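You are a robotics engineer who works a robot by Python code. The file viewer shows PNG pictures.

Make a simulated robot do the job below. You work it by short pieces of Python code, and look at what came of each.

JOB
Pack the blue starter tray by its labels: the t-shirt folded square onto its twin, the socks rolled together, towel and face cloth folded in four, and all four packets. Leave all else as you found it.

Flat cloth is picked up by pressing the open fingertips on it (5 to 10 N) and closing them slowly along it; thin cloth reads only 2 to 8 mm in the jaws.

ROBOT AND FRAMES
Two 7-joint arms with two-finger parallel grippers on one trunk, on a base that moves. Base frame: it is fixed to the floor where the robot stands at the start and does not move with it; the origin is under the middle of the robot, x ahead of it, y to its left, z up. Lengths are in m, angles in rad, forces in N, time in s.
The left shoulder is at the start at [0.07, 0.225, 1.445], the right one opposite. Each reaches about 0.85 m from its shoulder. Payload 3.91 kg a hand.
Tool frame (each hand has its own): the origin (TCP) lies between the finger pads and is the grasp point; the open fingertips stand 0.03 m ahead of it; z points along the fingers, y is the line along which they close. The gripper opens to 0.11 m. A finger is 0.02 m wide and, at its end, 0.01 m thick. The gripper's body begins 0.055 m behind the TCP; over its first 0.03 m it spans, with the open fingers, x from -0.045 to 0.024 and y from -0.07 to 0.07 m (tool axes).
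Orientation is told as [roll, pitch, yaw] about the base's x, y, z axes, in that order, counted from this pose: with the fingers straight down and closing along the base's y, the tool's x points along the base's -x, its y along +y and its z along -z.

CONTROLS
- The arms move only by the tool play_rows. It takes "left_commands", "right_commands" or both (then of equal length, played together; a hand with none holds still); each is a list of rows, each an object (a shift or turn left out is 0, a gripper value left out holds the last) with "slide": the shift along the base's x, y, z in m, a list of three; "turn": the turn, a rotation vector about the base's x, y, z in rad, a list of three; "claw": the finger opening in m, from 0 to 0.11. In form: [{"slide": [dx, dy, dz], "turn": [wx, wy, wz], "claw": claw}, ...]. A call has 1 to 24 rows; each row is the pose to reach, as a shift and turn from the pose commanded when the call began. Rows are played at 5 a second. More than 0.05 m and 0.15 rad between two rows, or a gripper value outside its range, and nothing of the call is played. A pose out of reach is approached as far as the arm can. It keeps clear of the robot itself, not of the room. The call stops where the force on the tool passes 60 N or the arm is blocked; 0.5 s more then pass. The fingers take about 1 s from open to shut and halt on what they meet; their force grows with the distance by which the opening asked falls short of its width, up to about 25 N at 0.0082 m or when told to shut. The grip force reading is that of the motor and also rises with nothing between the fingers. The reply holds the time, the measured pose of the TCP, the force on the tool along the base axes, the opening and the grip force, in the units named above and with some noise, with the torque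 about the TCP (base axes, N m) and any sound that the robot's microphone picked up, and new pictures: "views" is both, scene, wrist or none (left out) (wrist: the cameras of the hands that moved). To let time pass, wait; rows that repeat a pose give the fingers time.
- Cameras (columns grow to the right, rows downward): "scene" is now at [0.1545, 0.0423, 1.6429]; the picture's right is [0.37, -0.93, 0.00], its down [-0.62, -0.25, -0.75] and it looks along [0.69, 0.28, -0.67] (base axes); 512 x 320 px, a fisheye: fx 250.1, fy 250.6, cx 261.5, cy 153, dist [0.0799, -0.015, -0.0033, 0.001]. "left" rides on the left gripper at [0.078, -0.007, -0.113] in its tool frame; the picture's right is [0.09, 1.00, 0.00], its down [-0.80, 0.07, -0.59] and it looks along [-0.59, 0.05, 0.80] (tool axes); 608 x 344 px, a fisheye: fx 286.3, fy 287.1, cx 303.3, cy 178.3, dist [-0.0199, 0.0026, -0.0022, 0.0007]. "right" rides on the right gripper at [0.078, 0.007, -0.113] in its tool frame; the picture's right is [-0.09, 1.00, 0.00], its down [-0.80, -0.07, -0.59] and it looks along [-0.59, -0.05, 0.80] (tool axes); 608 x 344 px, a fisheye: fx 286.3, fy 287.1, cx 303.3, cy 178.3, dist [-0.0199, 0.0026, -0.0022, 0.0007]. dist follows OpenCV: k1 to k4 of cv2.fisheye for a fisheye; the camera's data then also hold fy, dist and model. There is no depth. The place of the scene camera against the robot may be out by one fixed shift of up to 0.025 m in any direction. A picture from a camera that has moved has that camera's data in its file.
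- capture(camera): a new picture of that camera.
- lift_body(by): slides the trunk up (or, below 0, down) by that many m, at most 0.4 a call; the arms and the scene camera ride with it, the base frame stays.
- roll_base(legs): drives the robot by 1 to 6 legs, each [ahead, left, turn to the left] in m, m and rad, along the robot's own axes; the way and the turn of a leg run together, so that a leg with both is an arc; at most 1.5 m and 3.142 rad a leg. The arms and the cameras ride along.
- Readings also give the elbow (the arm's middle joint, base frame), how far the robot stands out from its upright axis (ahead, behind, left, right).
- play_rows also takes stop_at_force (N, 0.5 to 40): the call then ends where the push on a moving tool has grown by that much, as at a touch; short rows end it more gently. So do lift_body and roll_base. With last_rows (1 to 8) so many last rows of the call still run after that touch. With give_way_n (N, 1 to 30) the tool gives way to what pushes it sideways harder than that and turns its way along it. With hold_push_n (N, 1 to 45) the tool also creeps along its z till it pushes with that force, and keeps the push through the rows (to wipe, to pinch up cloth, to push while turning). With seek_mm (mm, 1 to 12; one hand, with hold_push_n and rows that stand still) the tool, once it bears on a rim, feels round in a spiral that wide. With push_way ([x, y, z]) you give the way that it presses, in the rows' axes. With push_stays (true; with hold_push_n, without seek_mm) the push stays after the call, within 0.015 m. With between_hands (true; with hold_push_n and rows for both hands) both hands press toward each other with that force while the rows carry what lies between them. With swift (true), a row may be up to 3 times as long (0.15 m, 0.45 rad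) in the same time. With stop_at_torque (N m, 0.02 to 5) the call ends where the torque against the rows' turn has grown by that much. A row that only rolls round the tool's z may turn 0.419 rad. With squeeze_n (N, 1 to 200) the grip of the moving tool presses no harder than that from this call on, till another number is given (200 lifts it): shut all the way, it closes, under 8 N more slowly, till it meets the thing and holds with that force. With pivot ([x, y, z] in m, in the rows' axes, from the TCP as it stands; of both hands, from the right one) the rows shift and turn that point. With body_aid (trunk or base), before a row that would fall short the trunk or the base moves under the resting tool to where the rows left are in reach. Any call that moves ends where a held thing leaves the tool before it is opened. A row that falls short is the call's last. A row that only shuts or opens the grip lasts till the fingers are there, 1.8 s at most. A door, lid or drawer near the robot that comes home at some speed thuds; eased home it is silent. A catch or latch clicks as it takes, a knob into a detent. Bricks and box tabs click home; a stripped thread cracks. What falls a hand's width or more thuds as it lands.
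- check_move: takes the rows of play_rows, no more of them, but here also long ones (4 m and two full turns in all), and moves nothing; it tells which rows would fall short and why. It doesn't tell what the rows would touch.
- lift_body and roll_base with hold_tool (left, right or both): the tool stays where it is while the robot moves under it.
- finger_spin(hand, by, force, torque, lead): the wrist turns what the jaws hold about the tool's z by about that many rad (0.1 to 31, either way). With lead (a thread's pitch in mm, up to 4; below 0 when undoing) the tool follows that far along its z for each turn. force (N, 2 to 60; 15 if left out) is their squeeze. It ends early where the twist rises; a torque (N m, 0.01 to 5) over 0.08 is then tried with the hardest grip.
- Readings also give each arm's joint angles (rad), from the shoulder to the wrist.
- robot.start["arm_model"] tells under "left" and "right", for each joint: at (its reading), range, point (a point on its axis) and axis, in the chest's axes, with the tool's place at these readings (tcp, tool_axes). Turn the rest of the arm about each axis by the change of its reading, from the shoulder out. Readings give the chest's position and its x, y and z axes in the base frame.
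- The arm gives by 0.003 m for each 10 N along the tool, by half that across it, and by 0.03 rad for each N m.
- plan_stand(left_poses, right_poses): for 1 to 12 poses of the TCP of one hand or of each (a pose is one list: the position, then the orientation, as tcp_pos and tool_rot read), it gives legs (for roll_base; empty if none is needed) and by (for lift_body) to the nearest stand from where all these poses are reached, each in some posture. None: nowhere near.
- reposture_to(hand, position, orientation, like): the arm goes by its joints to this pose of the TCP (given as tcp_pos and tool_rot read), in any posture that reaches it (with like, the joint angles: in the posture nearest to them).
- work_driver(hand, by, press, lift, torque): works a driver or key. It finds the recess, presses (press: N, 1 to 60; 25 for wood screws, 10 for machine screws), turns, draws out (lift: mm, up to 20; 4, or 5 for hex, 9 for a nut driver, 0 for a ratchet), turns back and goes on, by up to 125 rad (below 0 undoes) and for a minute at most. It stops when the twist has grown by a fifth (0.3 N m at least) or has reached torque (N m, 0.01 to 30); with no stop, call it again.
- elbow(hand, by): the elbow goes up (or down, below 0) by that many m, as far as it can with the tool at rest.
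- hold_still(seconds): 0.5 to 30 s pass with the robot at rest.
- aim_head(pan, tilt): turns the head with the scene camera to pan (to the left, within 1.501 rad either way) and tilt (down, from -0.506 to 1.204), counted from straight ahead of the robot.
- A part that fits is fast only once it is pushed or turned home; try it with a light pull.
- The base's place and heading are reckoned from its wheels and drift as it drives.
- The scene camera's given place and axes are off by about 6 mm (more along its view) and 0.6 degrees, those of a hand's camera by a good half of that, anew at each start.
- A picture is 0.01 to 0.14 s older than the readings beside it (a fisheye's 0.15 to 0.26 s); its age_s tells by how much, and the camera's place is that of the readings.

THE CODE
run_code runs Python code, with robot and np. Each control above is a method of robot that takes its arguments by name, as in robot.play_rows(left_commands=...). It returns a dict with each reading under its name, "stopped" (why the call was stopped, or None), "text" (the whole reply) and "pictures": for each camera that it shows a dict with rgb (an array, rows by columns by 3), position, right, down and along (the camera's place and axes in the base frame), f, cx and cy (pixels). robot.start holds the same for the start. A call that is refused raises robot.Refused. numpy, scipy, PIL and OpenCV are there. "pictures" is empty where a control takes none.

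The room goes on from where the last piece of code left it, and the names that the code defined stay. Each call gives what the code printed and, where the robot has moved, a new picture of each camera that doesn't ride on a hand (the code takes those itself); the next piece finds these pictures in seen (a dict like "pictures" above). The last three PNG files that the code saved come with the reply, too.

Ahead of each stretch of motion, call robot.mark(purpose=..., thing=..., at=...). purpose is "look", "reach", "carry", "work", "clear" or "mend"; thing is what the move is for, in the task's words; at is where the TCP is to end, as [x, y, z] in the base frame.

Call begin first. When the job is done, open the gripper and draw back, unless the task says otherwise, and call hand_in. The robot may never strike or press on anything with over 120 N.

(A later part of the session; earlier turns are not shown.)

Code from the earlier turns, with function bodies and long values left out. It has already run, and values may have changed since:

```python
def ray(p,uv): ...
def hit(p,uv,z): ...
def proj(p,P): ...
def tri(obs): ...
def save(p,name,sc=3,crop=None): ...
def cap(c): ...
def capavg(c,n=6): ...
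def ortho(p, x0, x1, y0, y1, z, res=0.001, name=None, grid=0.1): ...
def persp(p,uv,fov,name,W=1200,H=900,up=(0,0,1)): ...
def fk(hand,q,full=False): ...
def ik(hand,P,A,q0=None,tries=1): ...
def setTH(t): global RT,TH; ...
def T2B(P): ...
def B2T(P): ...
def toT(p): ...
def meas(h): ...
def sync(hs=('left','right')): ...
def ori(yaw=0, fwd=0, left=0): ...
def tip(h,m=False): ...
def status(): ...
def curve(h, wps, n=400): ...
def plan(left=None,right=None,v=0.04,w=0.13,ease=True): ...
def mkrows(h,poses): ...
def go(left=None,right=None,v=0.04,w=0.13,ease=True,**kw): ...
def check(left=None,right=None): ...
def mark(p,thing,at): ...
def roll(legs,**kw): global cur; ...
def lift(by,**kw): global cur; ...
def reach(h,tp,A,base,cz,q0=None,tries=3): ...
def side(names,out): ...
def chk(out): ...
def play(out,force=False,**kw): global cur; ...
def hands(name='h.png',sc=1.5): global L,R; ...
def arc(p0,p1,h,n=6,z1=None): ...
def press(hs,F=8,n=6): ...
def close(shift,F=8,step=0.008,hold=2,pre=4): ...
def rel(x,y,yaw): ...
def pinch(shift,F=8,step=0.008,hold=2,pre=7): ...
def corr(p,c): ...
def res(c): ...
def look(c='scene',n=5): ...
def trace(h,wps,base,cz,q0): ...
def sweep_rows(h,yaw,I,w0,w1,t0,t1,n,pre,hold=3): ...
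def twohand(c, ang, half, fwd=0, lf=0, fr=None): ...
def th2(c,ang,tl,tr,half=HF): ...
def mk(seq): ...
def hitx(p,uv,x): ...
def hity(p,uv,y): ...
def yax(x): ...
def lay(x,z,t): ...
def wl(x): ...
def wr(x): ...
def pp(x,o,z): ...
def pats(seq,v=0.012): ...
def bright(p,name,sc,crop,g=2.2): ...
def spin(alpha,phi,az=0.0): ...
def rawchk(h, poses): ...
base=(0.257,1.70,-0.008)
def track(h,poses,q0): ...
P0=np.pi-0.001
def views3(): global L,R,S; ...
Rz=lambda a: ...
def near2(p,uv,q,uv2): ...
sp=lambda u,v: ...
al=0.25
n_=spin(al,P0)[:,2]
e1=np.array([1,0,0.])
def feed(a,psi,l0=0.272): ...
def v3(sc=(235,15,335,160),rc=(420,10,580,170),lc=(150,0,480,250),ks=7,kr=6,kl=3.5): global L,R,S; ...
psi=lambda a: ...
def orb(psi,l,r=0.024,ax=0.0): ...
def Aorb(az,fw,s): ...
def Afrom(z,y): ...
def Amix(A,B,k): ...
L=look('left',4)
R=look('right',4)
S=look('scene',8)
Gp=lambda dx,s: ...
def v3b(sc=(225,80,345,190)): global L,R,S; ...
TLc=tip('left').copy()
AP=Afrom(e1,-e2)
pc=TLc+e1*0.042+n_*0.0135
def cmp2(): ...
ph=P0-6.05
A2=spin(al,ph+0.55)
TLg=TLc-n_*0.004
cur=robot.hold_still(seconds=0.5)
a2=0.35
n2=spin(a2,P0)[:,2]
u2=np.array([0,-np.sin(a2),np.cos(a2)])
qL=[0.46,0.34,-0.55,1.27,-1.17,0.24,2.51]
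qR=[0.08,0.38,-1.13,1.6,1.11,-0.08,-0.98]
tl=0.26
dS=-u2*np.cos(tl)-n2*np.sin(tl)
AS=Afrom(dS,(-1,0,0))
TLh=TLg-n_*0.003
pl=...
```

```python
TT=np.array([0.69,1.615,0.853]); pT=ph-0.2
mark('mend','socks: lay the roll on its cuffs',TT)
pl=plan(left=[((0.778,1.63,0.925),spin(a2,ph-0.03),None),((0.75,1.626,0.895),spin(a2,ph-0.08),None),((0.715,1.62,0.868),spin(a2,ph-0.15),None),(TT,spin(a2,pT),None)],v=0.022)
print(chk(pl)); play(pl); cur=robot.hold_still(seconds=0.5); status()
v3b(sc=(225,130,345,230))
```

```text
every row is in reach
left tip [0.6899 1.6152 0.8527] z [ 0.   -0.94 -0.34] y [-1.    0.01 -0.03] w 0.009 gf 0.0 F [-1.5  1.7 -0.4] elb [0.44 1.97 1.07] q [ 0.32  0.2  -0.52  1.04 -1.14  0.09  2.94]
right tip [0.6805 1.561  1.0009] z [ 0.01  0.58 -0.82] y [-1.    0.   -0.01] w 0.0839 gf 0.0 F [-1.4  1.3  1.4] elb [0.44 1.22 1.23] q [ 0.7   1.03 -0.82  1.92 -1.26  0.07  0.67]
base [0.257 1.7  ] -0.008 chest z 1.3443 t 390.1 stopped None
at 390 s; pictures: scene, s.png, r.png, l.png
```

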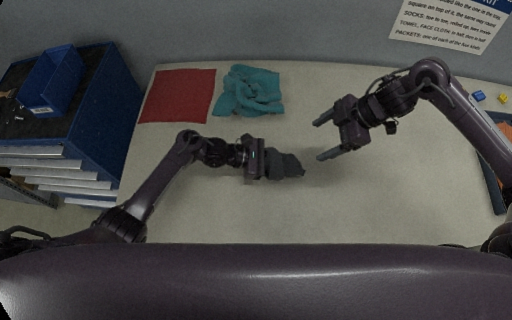

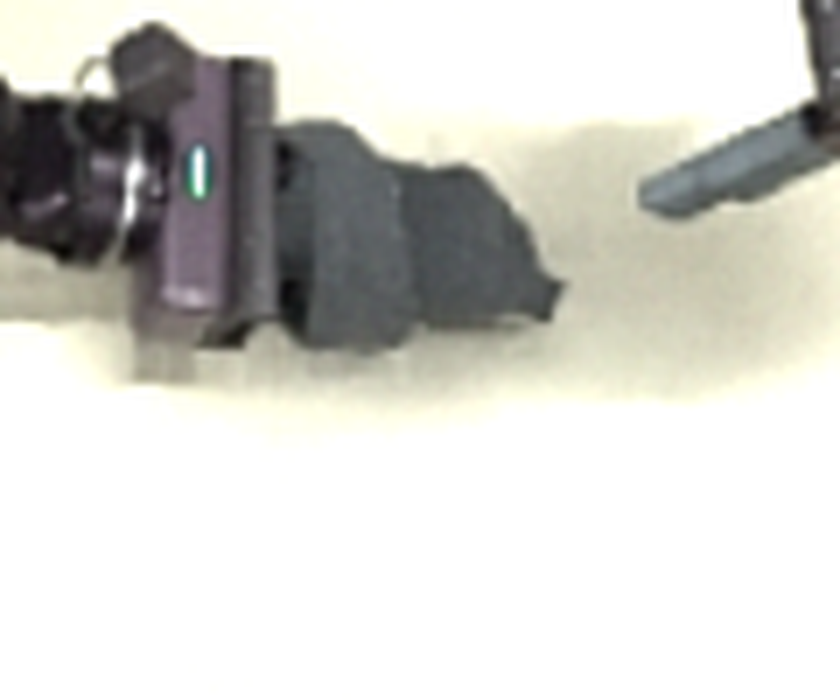

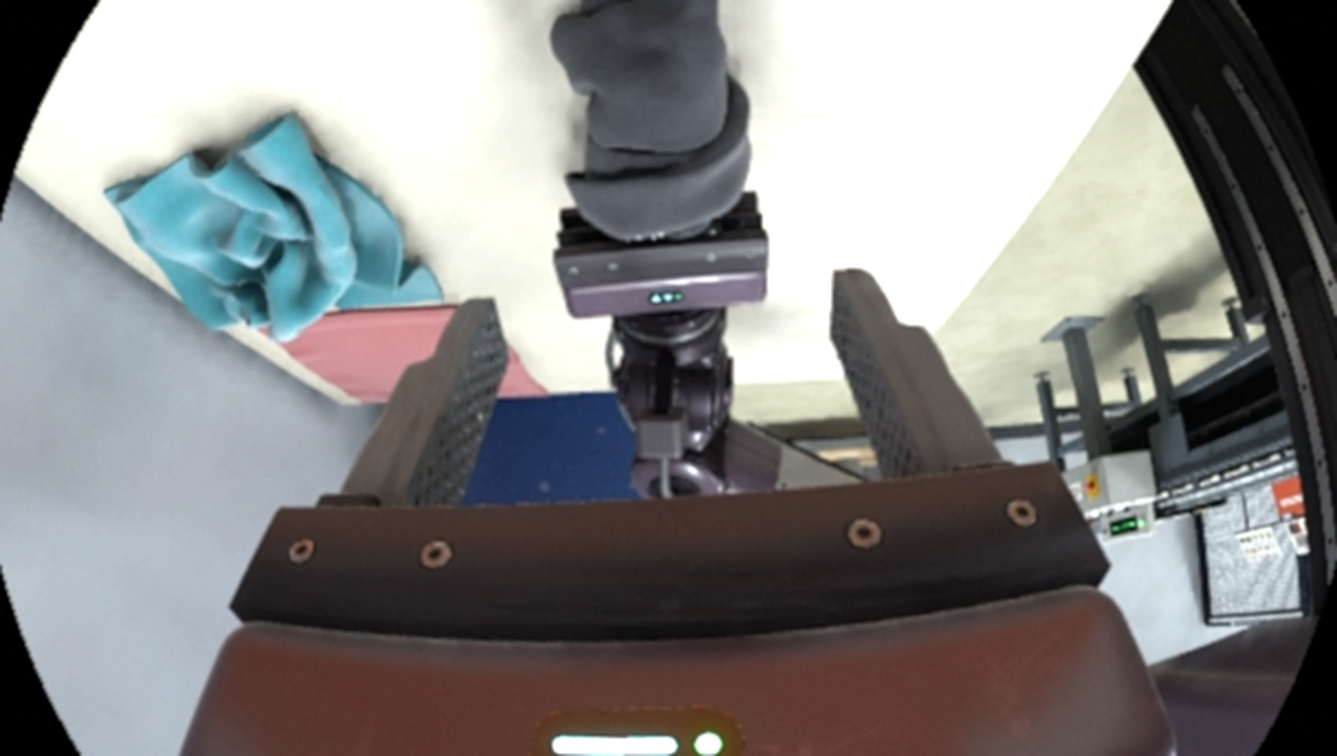

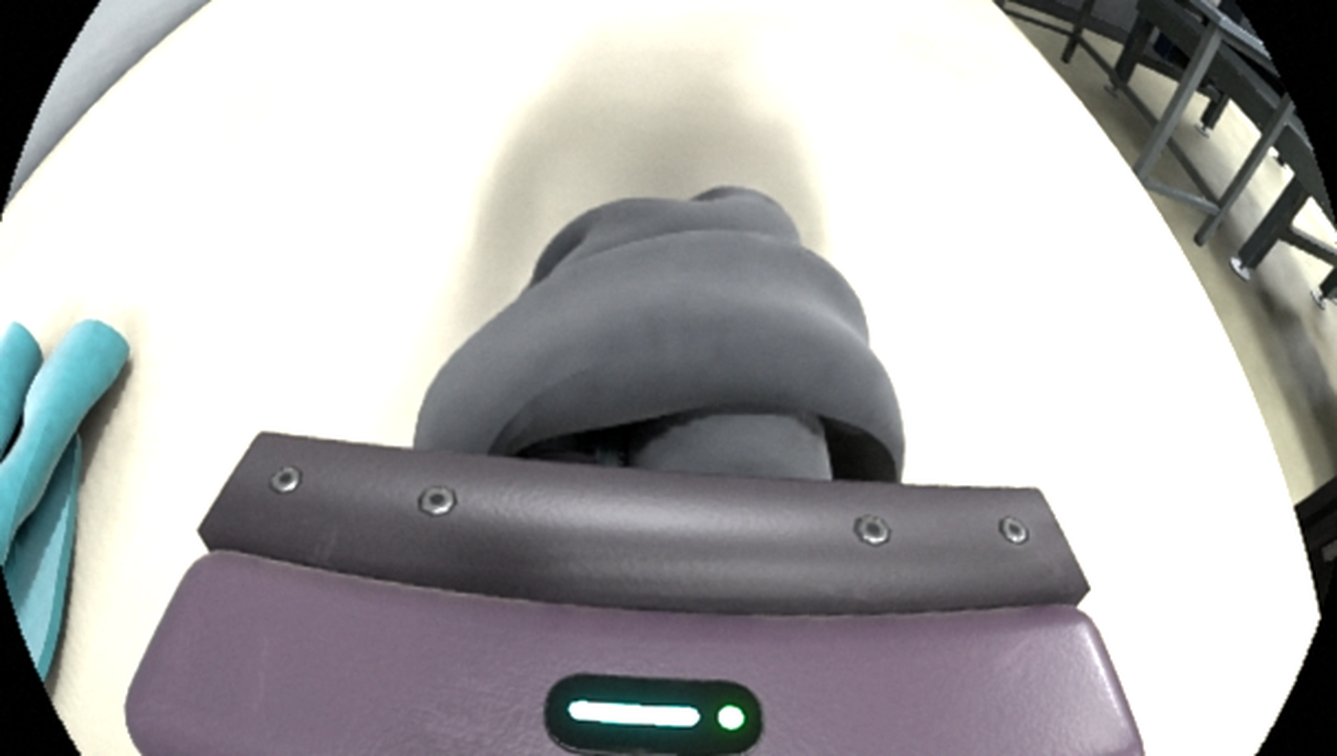

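```python
pS=TT-n2*0.0715-u2*0.011+np.array([0.002,0,0])
mark('reach','socks: palm end of the roll',pS)
pl=plan(right=[(pS-dS*0.08,AS,0.104),(pS-dS*0.03,AS,0.104),(pS,AS,0.104)],v=0.025)
print(chk(pl)); play(pl); cur=robot.hold_still(seconds=0.5); status()
v3b(sc=(225,120,345,220))
```

```text
every row is in reach
left tip [0.69   1.6157 0.8528] z [ 0.   -0.94 -0.34] y [-1.    0.01 -0.03] w 0.009 gf 0.1 F [-0.6  1.7  0. ] elb [0.44 1.97 1.07] q [ 0.32  0.2  -0.52  1.04 -1.14  0.09  2.94]
right tip [0.6921 1.6858 0.8676] z [-0.    0.58 -0.82] y [-1. -0.  0.] w 0.1041 gf 0.2 F [-0.4  0.  -0.6] elb [0.49 1.32 1.15] q [ 0.65  0.6  -1.06  1.55 -1.04 -0.2   0.51]
base [0.257 1.7  ] -0.008 chest z 1.3443 t 393.7 stopped None
at 394 s; pictures: scene, s.png, r.png, l.png
```

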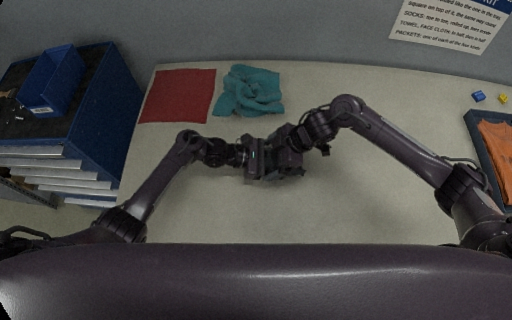

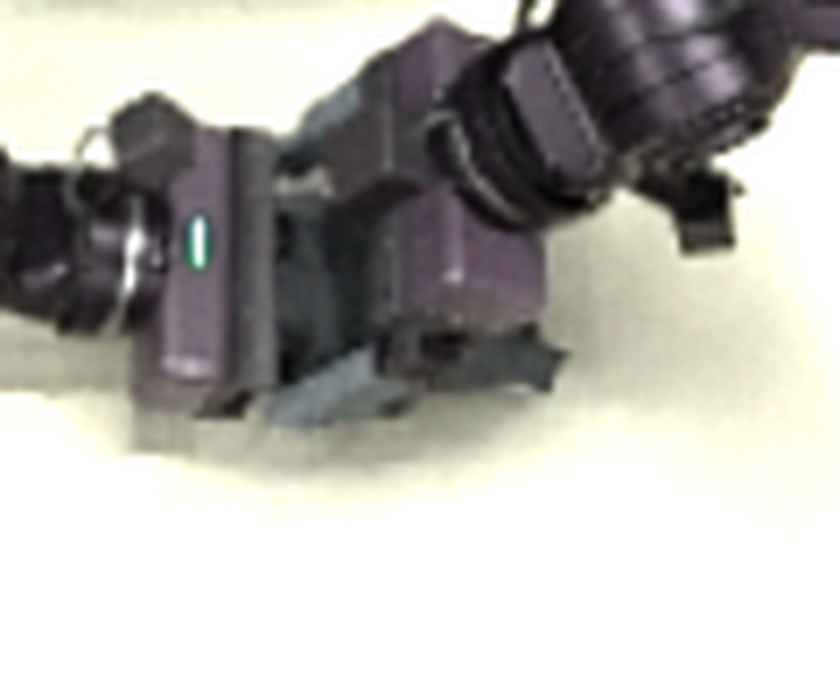

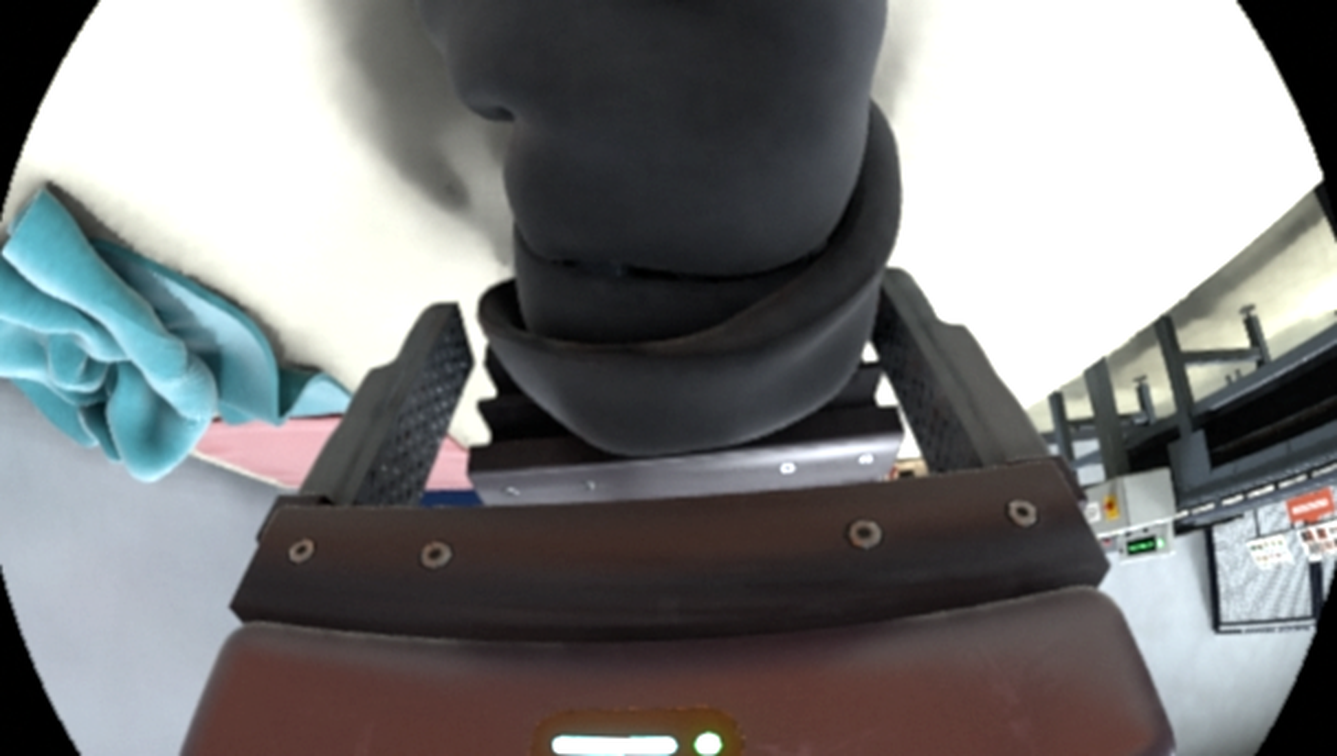

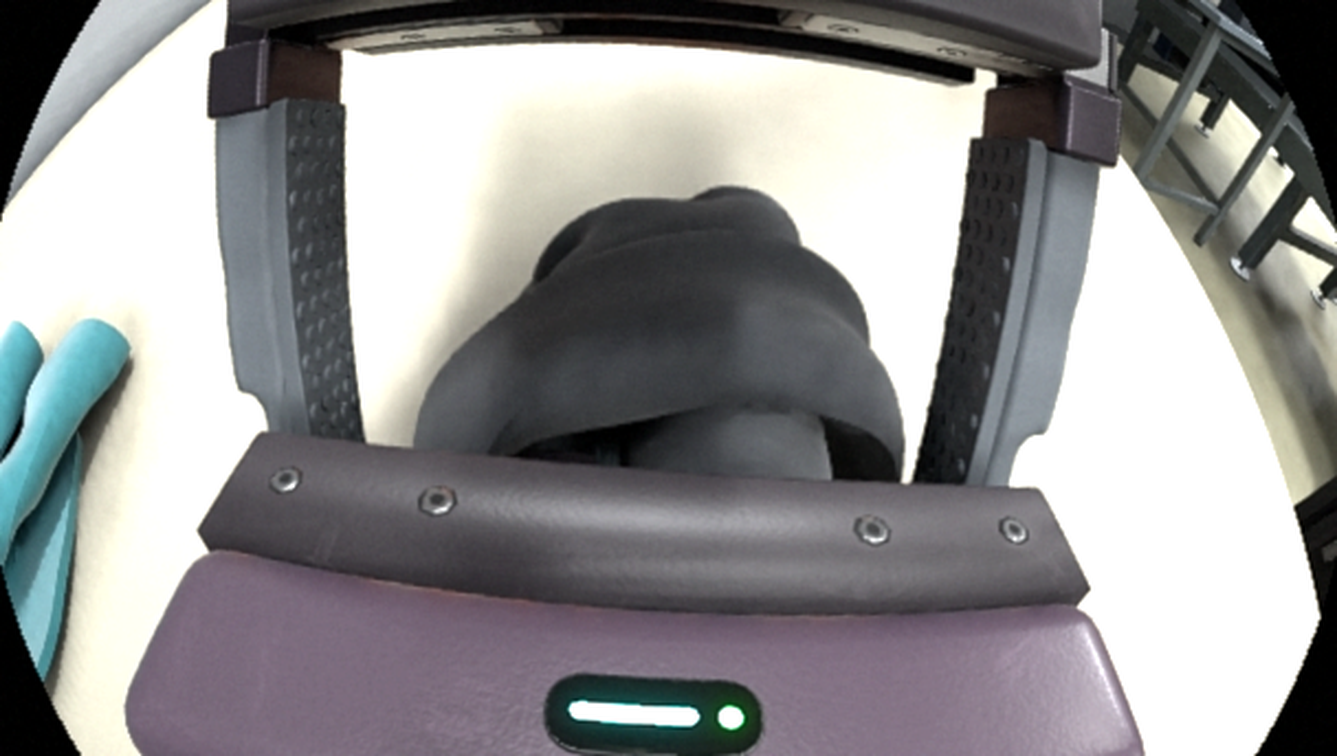

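```python
AT=spin(a2,pT)
mark('work','socks: push the roll off the left fingers',TT-n2*0.1)
go(right=[(pS,AS,0.07)],left=[(TT,AT,0.012)],squeeze_n=200); robot.hold_still(seconds=0.5)
go(right=[(pS,AS,0.0)],squeeze_n=5); cur=robot.hold_still(seconds=2.0); status()
S0=look('scene',6); L0=look('left',3); R0=look('right',3)
try: go(left=[(TT-n2*0.012,AT,None)],v=0.004)
except RuntimeError as e: print(e)
cur=robot.hold_still(seconds=0.6); status(); v3b()
def cmp3(sc=(225,120,345,220)):
    bright(S0,'a.png',7,sc,2.4); bright(S,'b.png',7,sc,2.4); side(['a.png','b.png'],'s.png')
    bright(L0,'a.png',2.4,(130,0,480,240),2.2); bright(L,'b.png',2.4,(130,0,480,240),2.2); side(['a.png','b.png'],'l.png')
    bright(R0,'a.png',2.4,(130,0,480,240),2.4); bright(R,'b.png',2.4,(130,0,480,240),2.4); side(['a.png','b.png'],'r.png')
cmp3()
```

```text
left tip [0.6912 1.6154 0.8531] z [ 0.   -0.94 -0.34] y [-1.    0.01 -0.03] w 0.0105 gf 0.1 F [ 2.9  1.5 -1.4] elb [0.44 1.97 1.07] q [ 0.32  0.2  -0.52  1.04 -1.14  0.09  2.94]
right tip [0.6913 1.6856 0.8673] z [-0.01  0.57 -0.82] y [-1.   -0.    0.01] w 0.0566 gf 4.0 F [-5.5  0.2  1.3] elb [0.49 1.32 1.15] q [ 0.65  0.6  -1.06  1.55 -1.05 -0.2   0.52]
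base [0.257 1.7  ] -0.008 chest z 1.3443 t 400.4 stopped None
left tip [0.6904 1.6248 0.8564] z [-0.   -0.94 -0.34] y [-1.    0.01 -0.03] w 0.0105 gf 0.1 F [ 6.  -2.  -2.7] elb [0.43 1.98 1.07] q [ 0.31  0.22 -0.5   1.07 -1.16  0.09  2.95]
right tip [0.6909 1.6877 0.8678] z [-0.01  0.58 -0.82] y [-1.    0.    0.01] w 0.0562 gf 4.4 F [-4.4  3.7  2.7] elb [0.49 1.32 1.14] q [ 0.65  0.6  -1.06  1.55 -1.04 -0.2   0.52]
base [0.257 1.7  ] -0.008 chest z 1.3443 t 402.5 stopped None
at 402 s; pictures: scene, s.png, l.png, r.png
```

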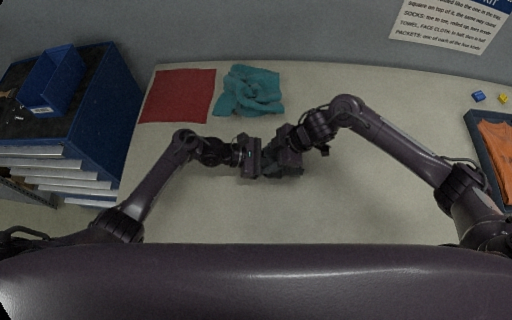

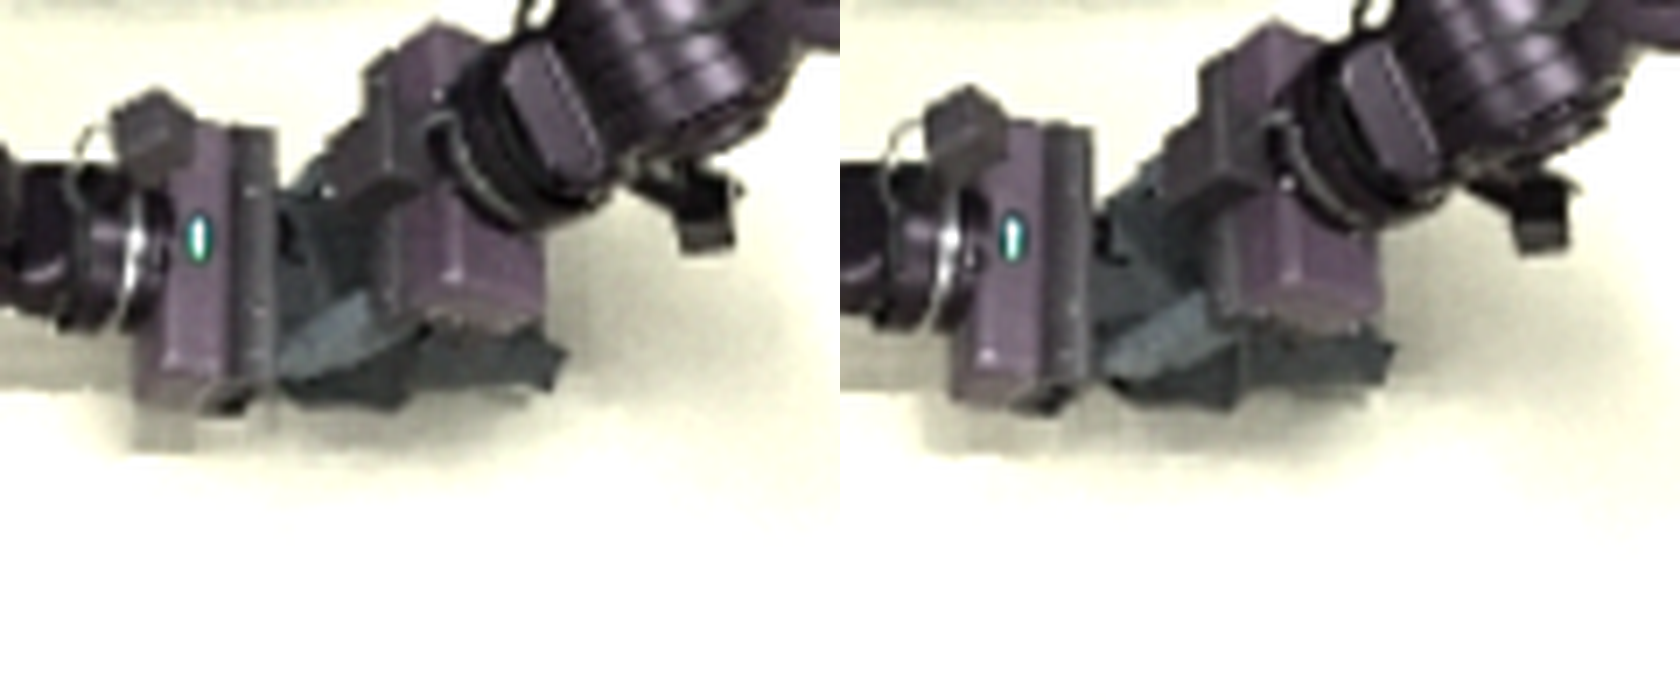

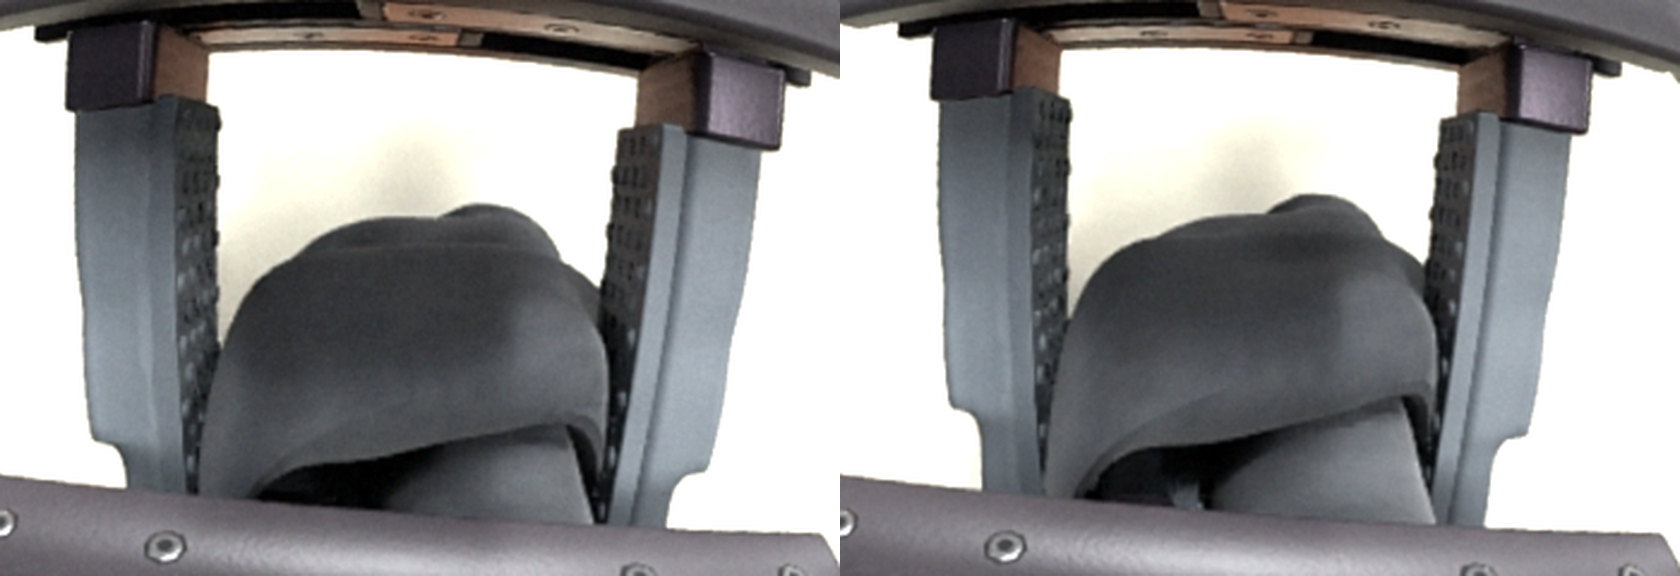

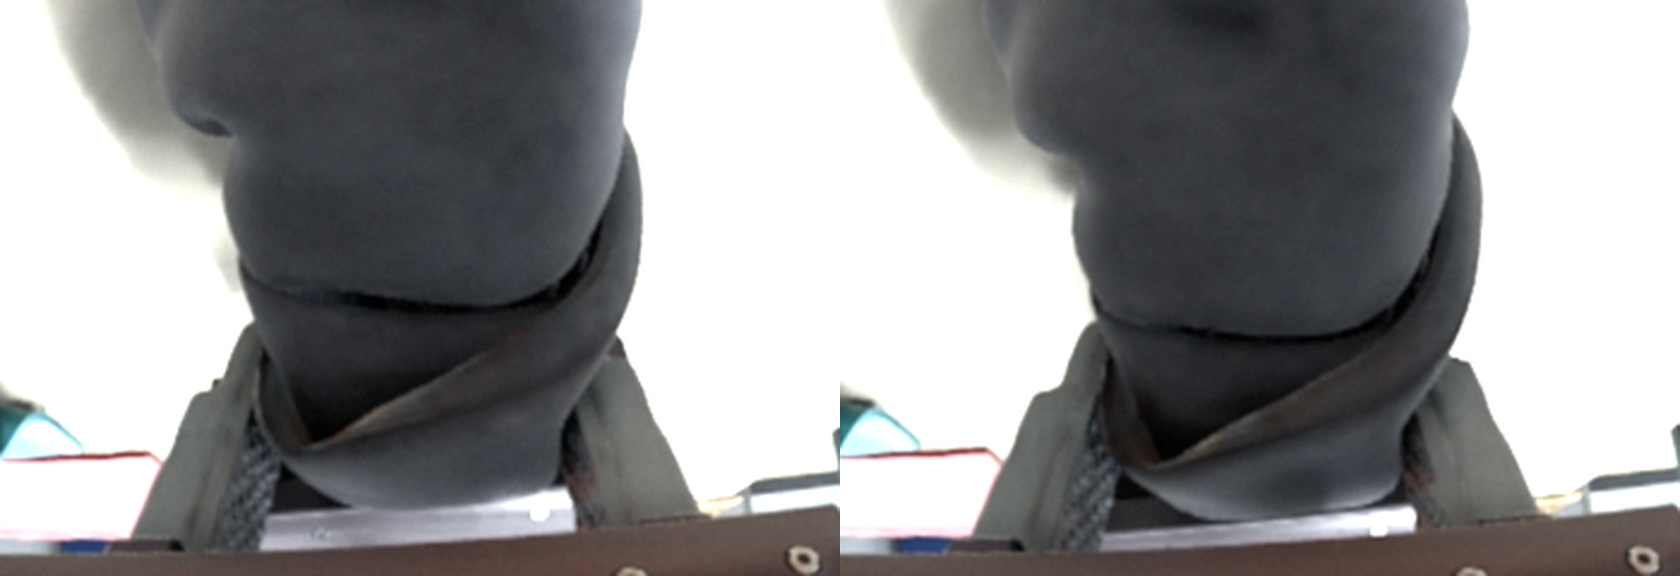

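```python
S0,L0,R0=S,L,R
try: go(left=[(TT-n2*0.022,AT,None)],v=0.004)
except RuntimeError as e: print(e)
cur=robot.hold_still(seconds=0.8); status(); v3b(); S=look('scene',10); cmp3(sc=(235,135,315,195))
bright(S0,'a.png',11,(235,135,315,195),3.2); bright(S,'b.png',11,(235,135,315,195),3.2); side(['a.png','b.png'],'s.png')
```

```text
left tip [0.6906 1.6339 0.8596] z [ 0.   -0.94 -0.34] y [-1.    0.01 -0.03] w 0.0097 gf 0.0 F [ 3.3 -2.5 -1. ] elb [0.43 1.99 1.07] q [ 0.3   0.24 -0.49  1.09 -1.18  0.09  2.96]
right tip [0.6912 1.6879 0.8682] z [-0.    0.58 -0.82] y [-1.  0.  0.] w 0.053 gf 5.8 F [-3.6  3.9  2.5] elb [0.49 1.32 1.15] q [ 0.65  0.6  -1.06  1.56 -1.04 -0.2   0.52]
base [0.257 1.7  ] -0.008 chest z 1.3443 t 405.0 stopped None
at 405 s; pictures: scene, l.png, r.png, s.png
```

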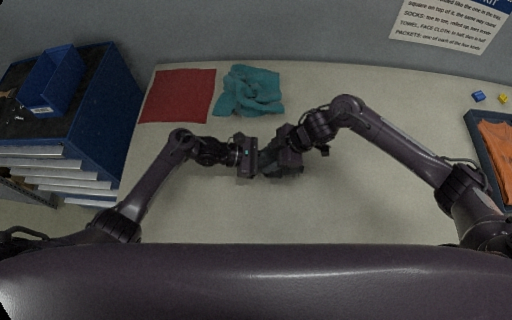

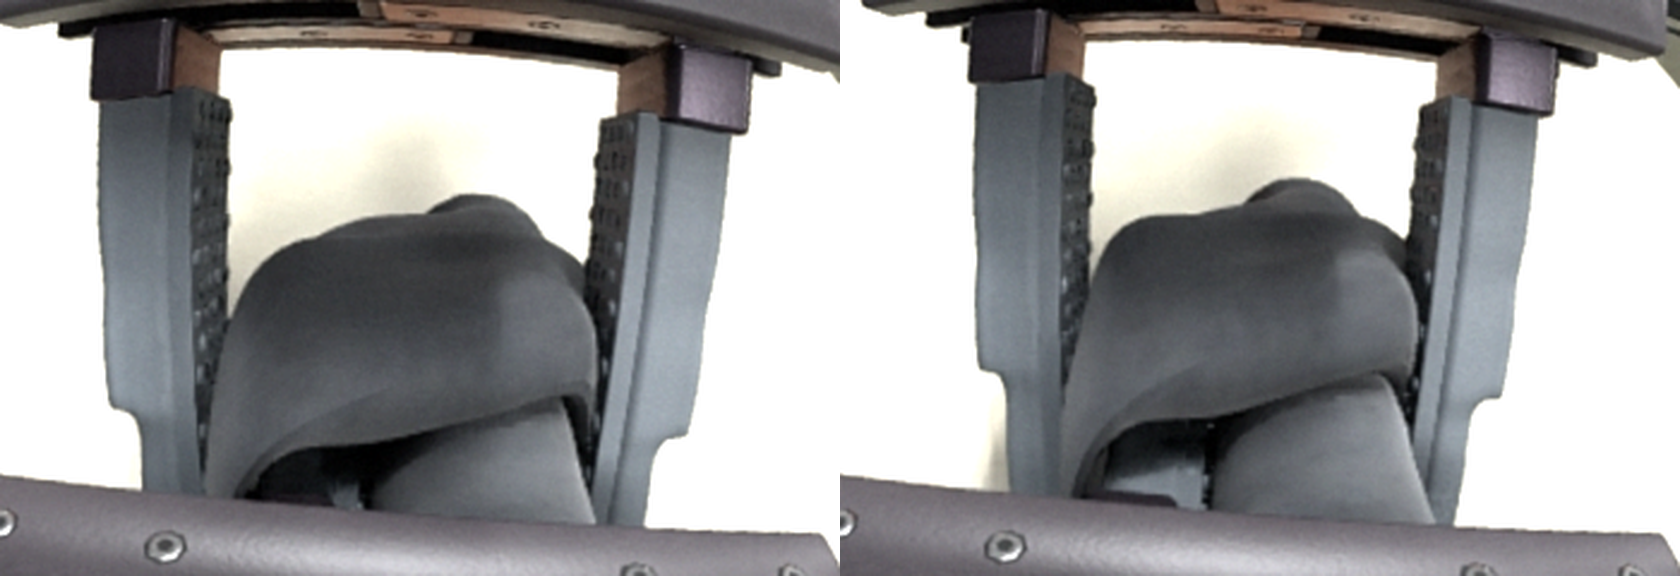

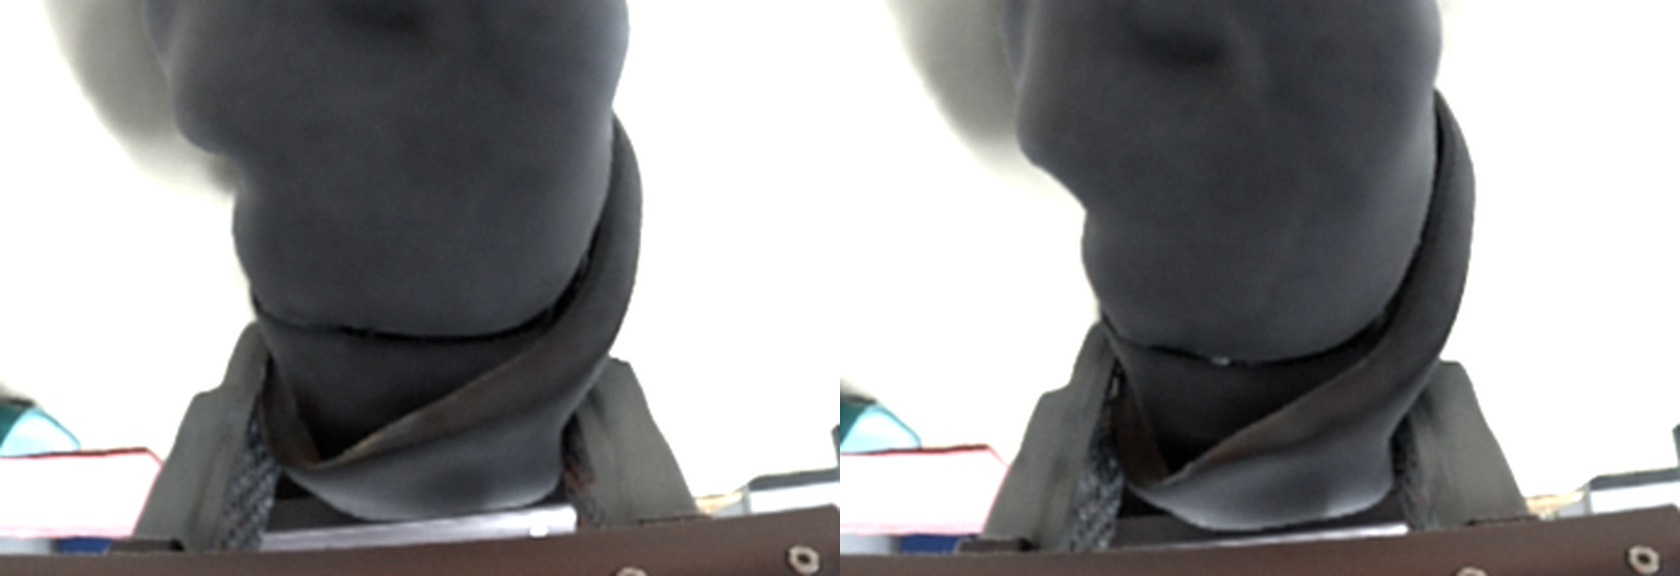

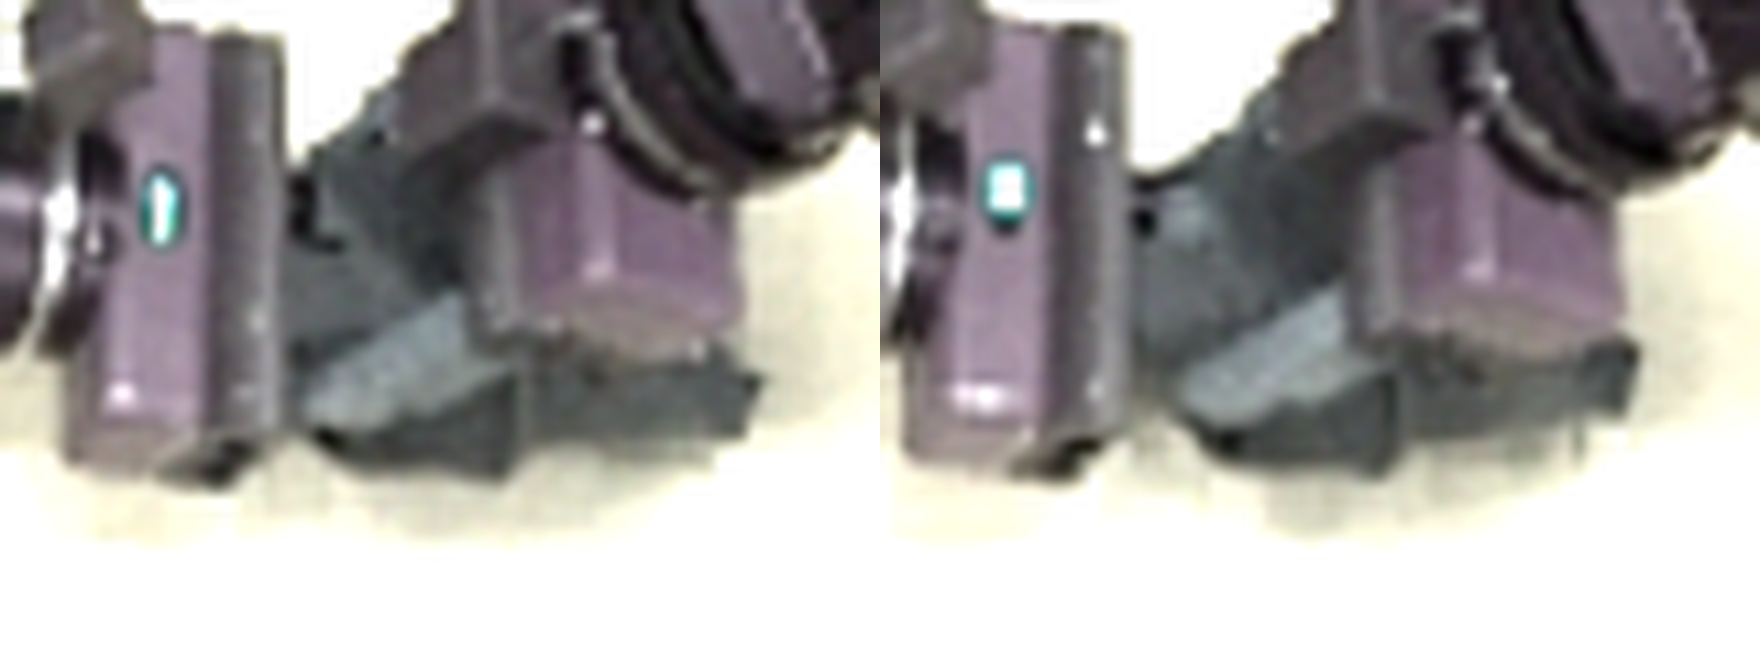

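```python
T1=TT-n2*0.022
pS1=T1-n2*0.0715-u2*0.011+np.array([0.002,0,0])
mark('mend','socks: reseat the right fingers at the palm',pS1)
go(right=[(pS,AS,0.085)],left=[(T1,AT,None)],squeeze_n=200); robot.hold_still(seconds=0.6)
pl=plan(right=[(pS-dS*0.02,AS,0.09),(pS1-dS*0.055-n2*0.006,AS,0.09)],v=0.025); print(chk(pl)); play(pl); cur=robot.hold_still(seconds=0.5); status()
v3b(); R=look('right',8); bright(R,'r.png',5,(180,40,440,230),3.0); bright(S,'s.png',11,(235,135,315,195),3.2)
```

```text
every row is in reach
left tip [0.6902 1.6351 0.8602] z [-0.   -0.94 -0.34] y [-1.    0.01 -0.03] w 0.0121 gf 0.1 F [ 1.   1.7 -2.8] elb [0.43 1.99 1.07] q [ 0.31  0.24 -0.49  1.08 -1.18  0.1   2.96]
right tip [0.6922 1.6802 0.9218] z [ 0.    0.57 -0.82] y [-1.  0. -0.] w 0.0897 gf 0.0 F [-1.  -0.3  0.3] elb [0.49 1.3  1.16] q [ 0.7   0.65 -1.    1.69 -1.15 -0.2   0.65]
base [0.257 1.7  ] -0.008 chest z 1.3443 t 415.8 stopped None
at 416 s; pictures: scene, l.png, r.png, s.png
```

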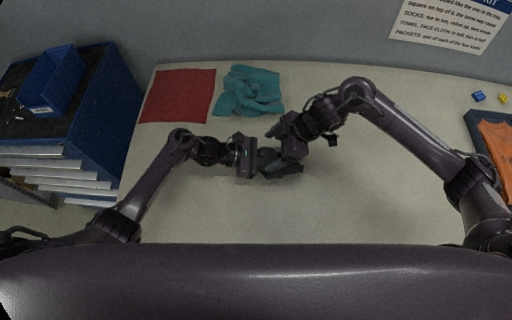

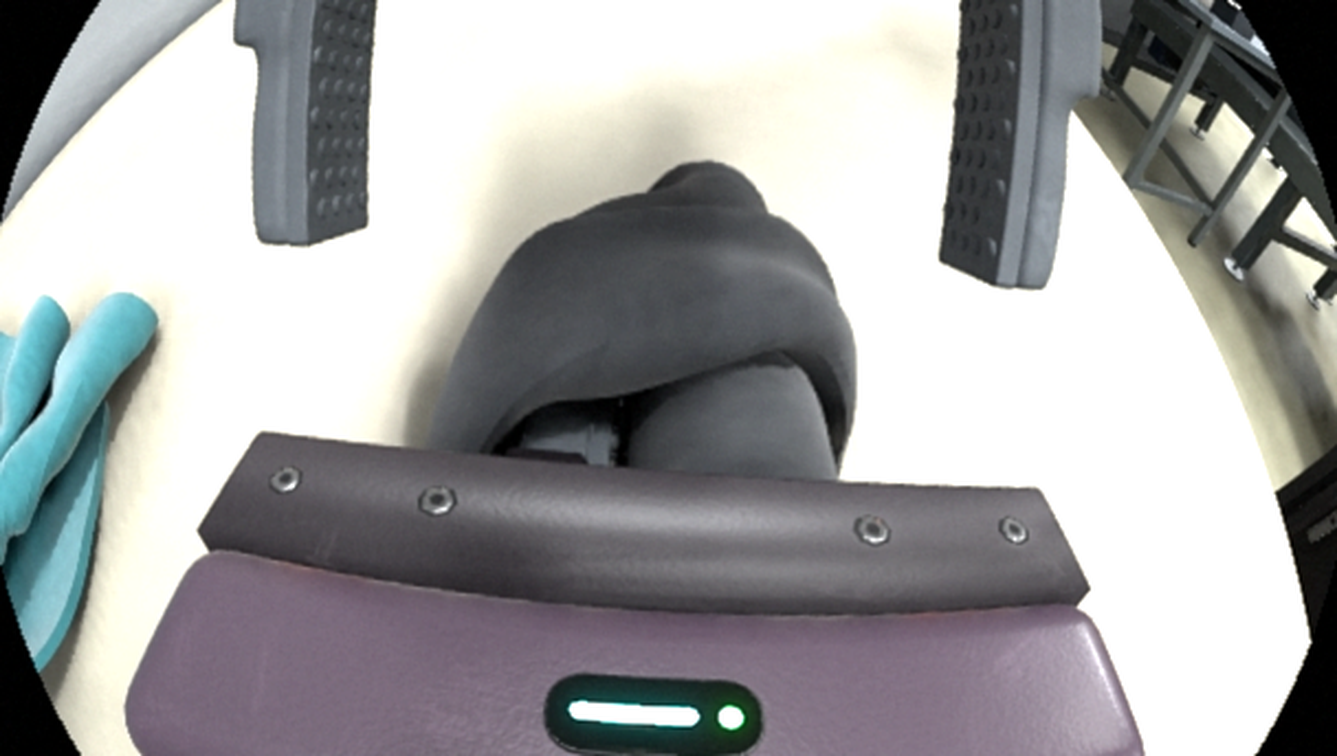

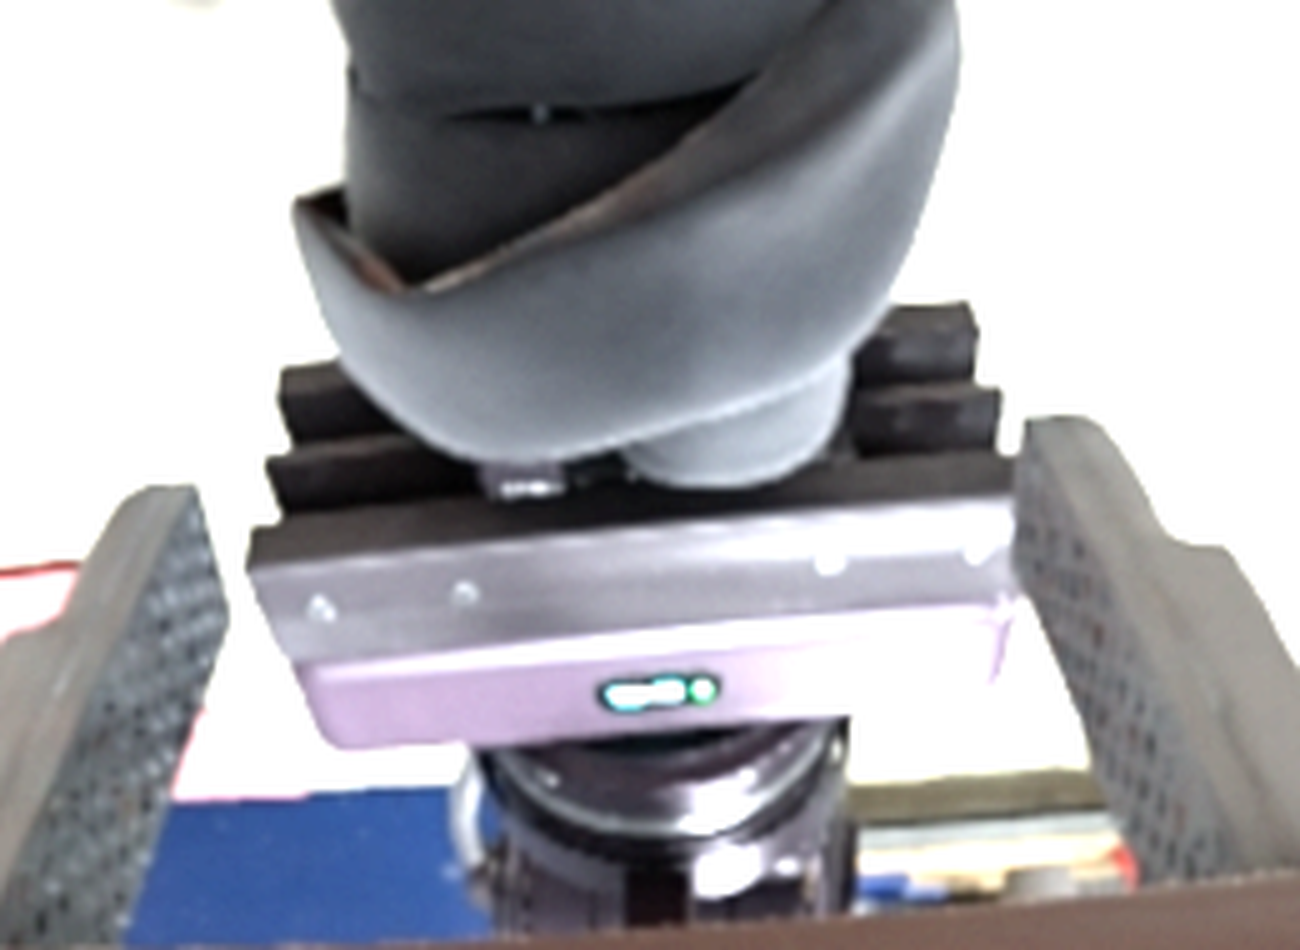

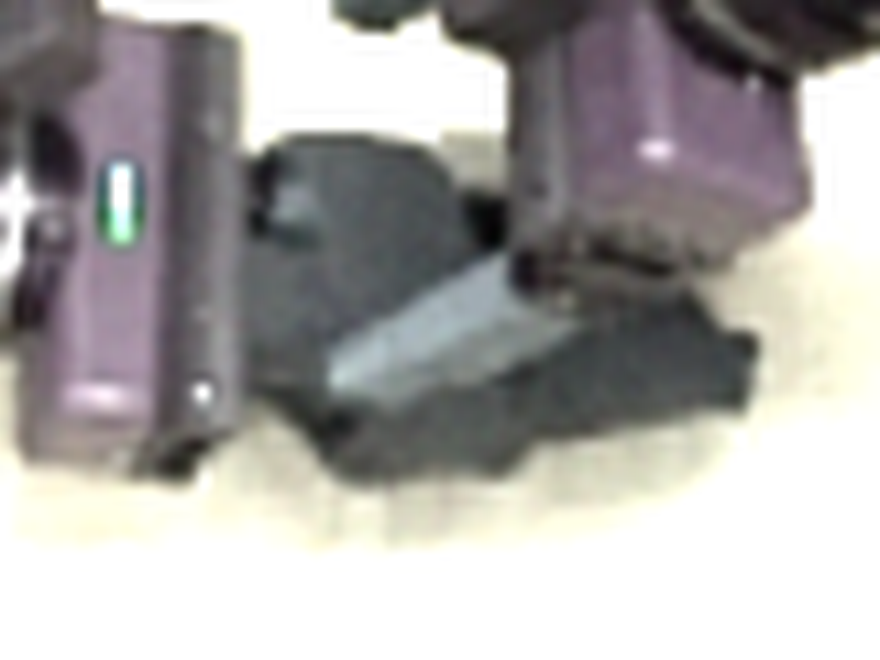

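```python
g=0.27; wv=np.cos(g)*e1+np.sin(g)*n2; tv=-np.cos(g)*n2+np.sin(g)*e1
dW=-u2*np.cos(0.03)-n2*np.sin(0.03); AW=Afrom(dW,-wv); OW=0.085
def wedge(xe,se,ue=-0.008,T=None):
    T=T1 if T is None else T
    return T+e1*xe-n2*se+u2*ue+wv*OW/2-tv*0.01
pl=plan(left=[(T1,AT,0.014)]*3,right=[(wedge(-0.040,0.072,0.04),Amix(AS,AW,0.7),OW),(wedge(-0.038,0.077,0.012),AW,OW),(wedge(-0.036,0.079),AW,OW)],v=0.015)
print(chk(pl)); play(pl); cur=robot.hold_still(seconds=0.6); status(); v3b(); R=look('right',6); bright(R,'r.png',4,(150,20,480,230),2.6); bright(S,'s.png',8,(225,115,325,195),3.0)
```

```text
every row is in reach
left tip [0.6897 1.6351 0.8596] z [-0.   -0.94 -0.34] y [-1.    0.01 -0.03] w 0.0137 gf 0.1 F [0.2 2.3 1. ] elb [0.43 1.99 1.07] q [ 0.3   0.24 -0.49  1.08 -1.18  0.1   2.96]
right tip [0.6924 1.6925 0.8727] z [-0.    0.37 -0.93] y [-0.96  0.25  0.1 ] w 0.0846 gf 0.1 F [-2.5 -0.3  1.5] elb [0.52 1.35 1.15] q [ 0.75  0.47 -1.1   1.54 -1.24 -0.44  0.97]
base [0.257 1.7  ] -0.008 chest z 1.3443 t 418.6 stopped None
at 419 s; pictures: scene, l.png, r.png, s.png
```

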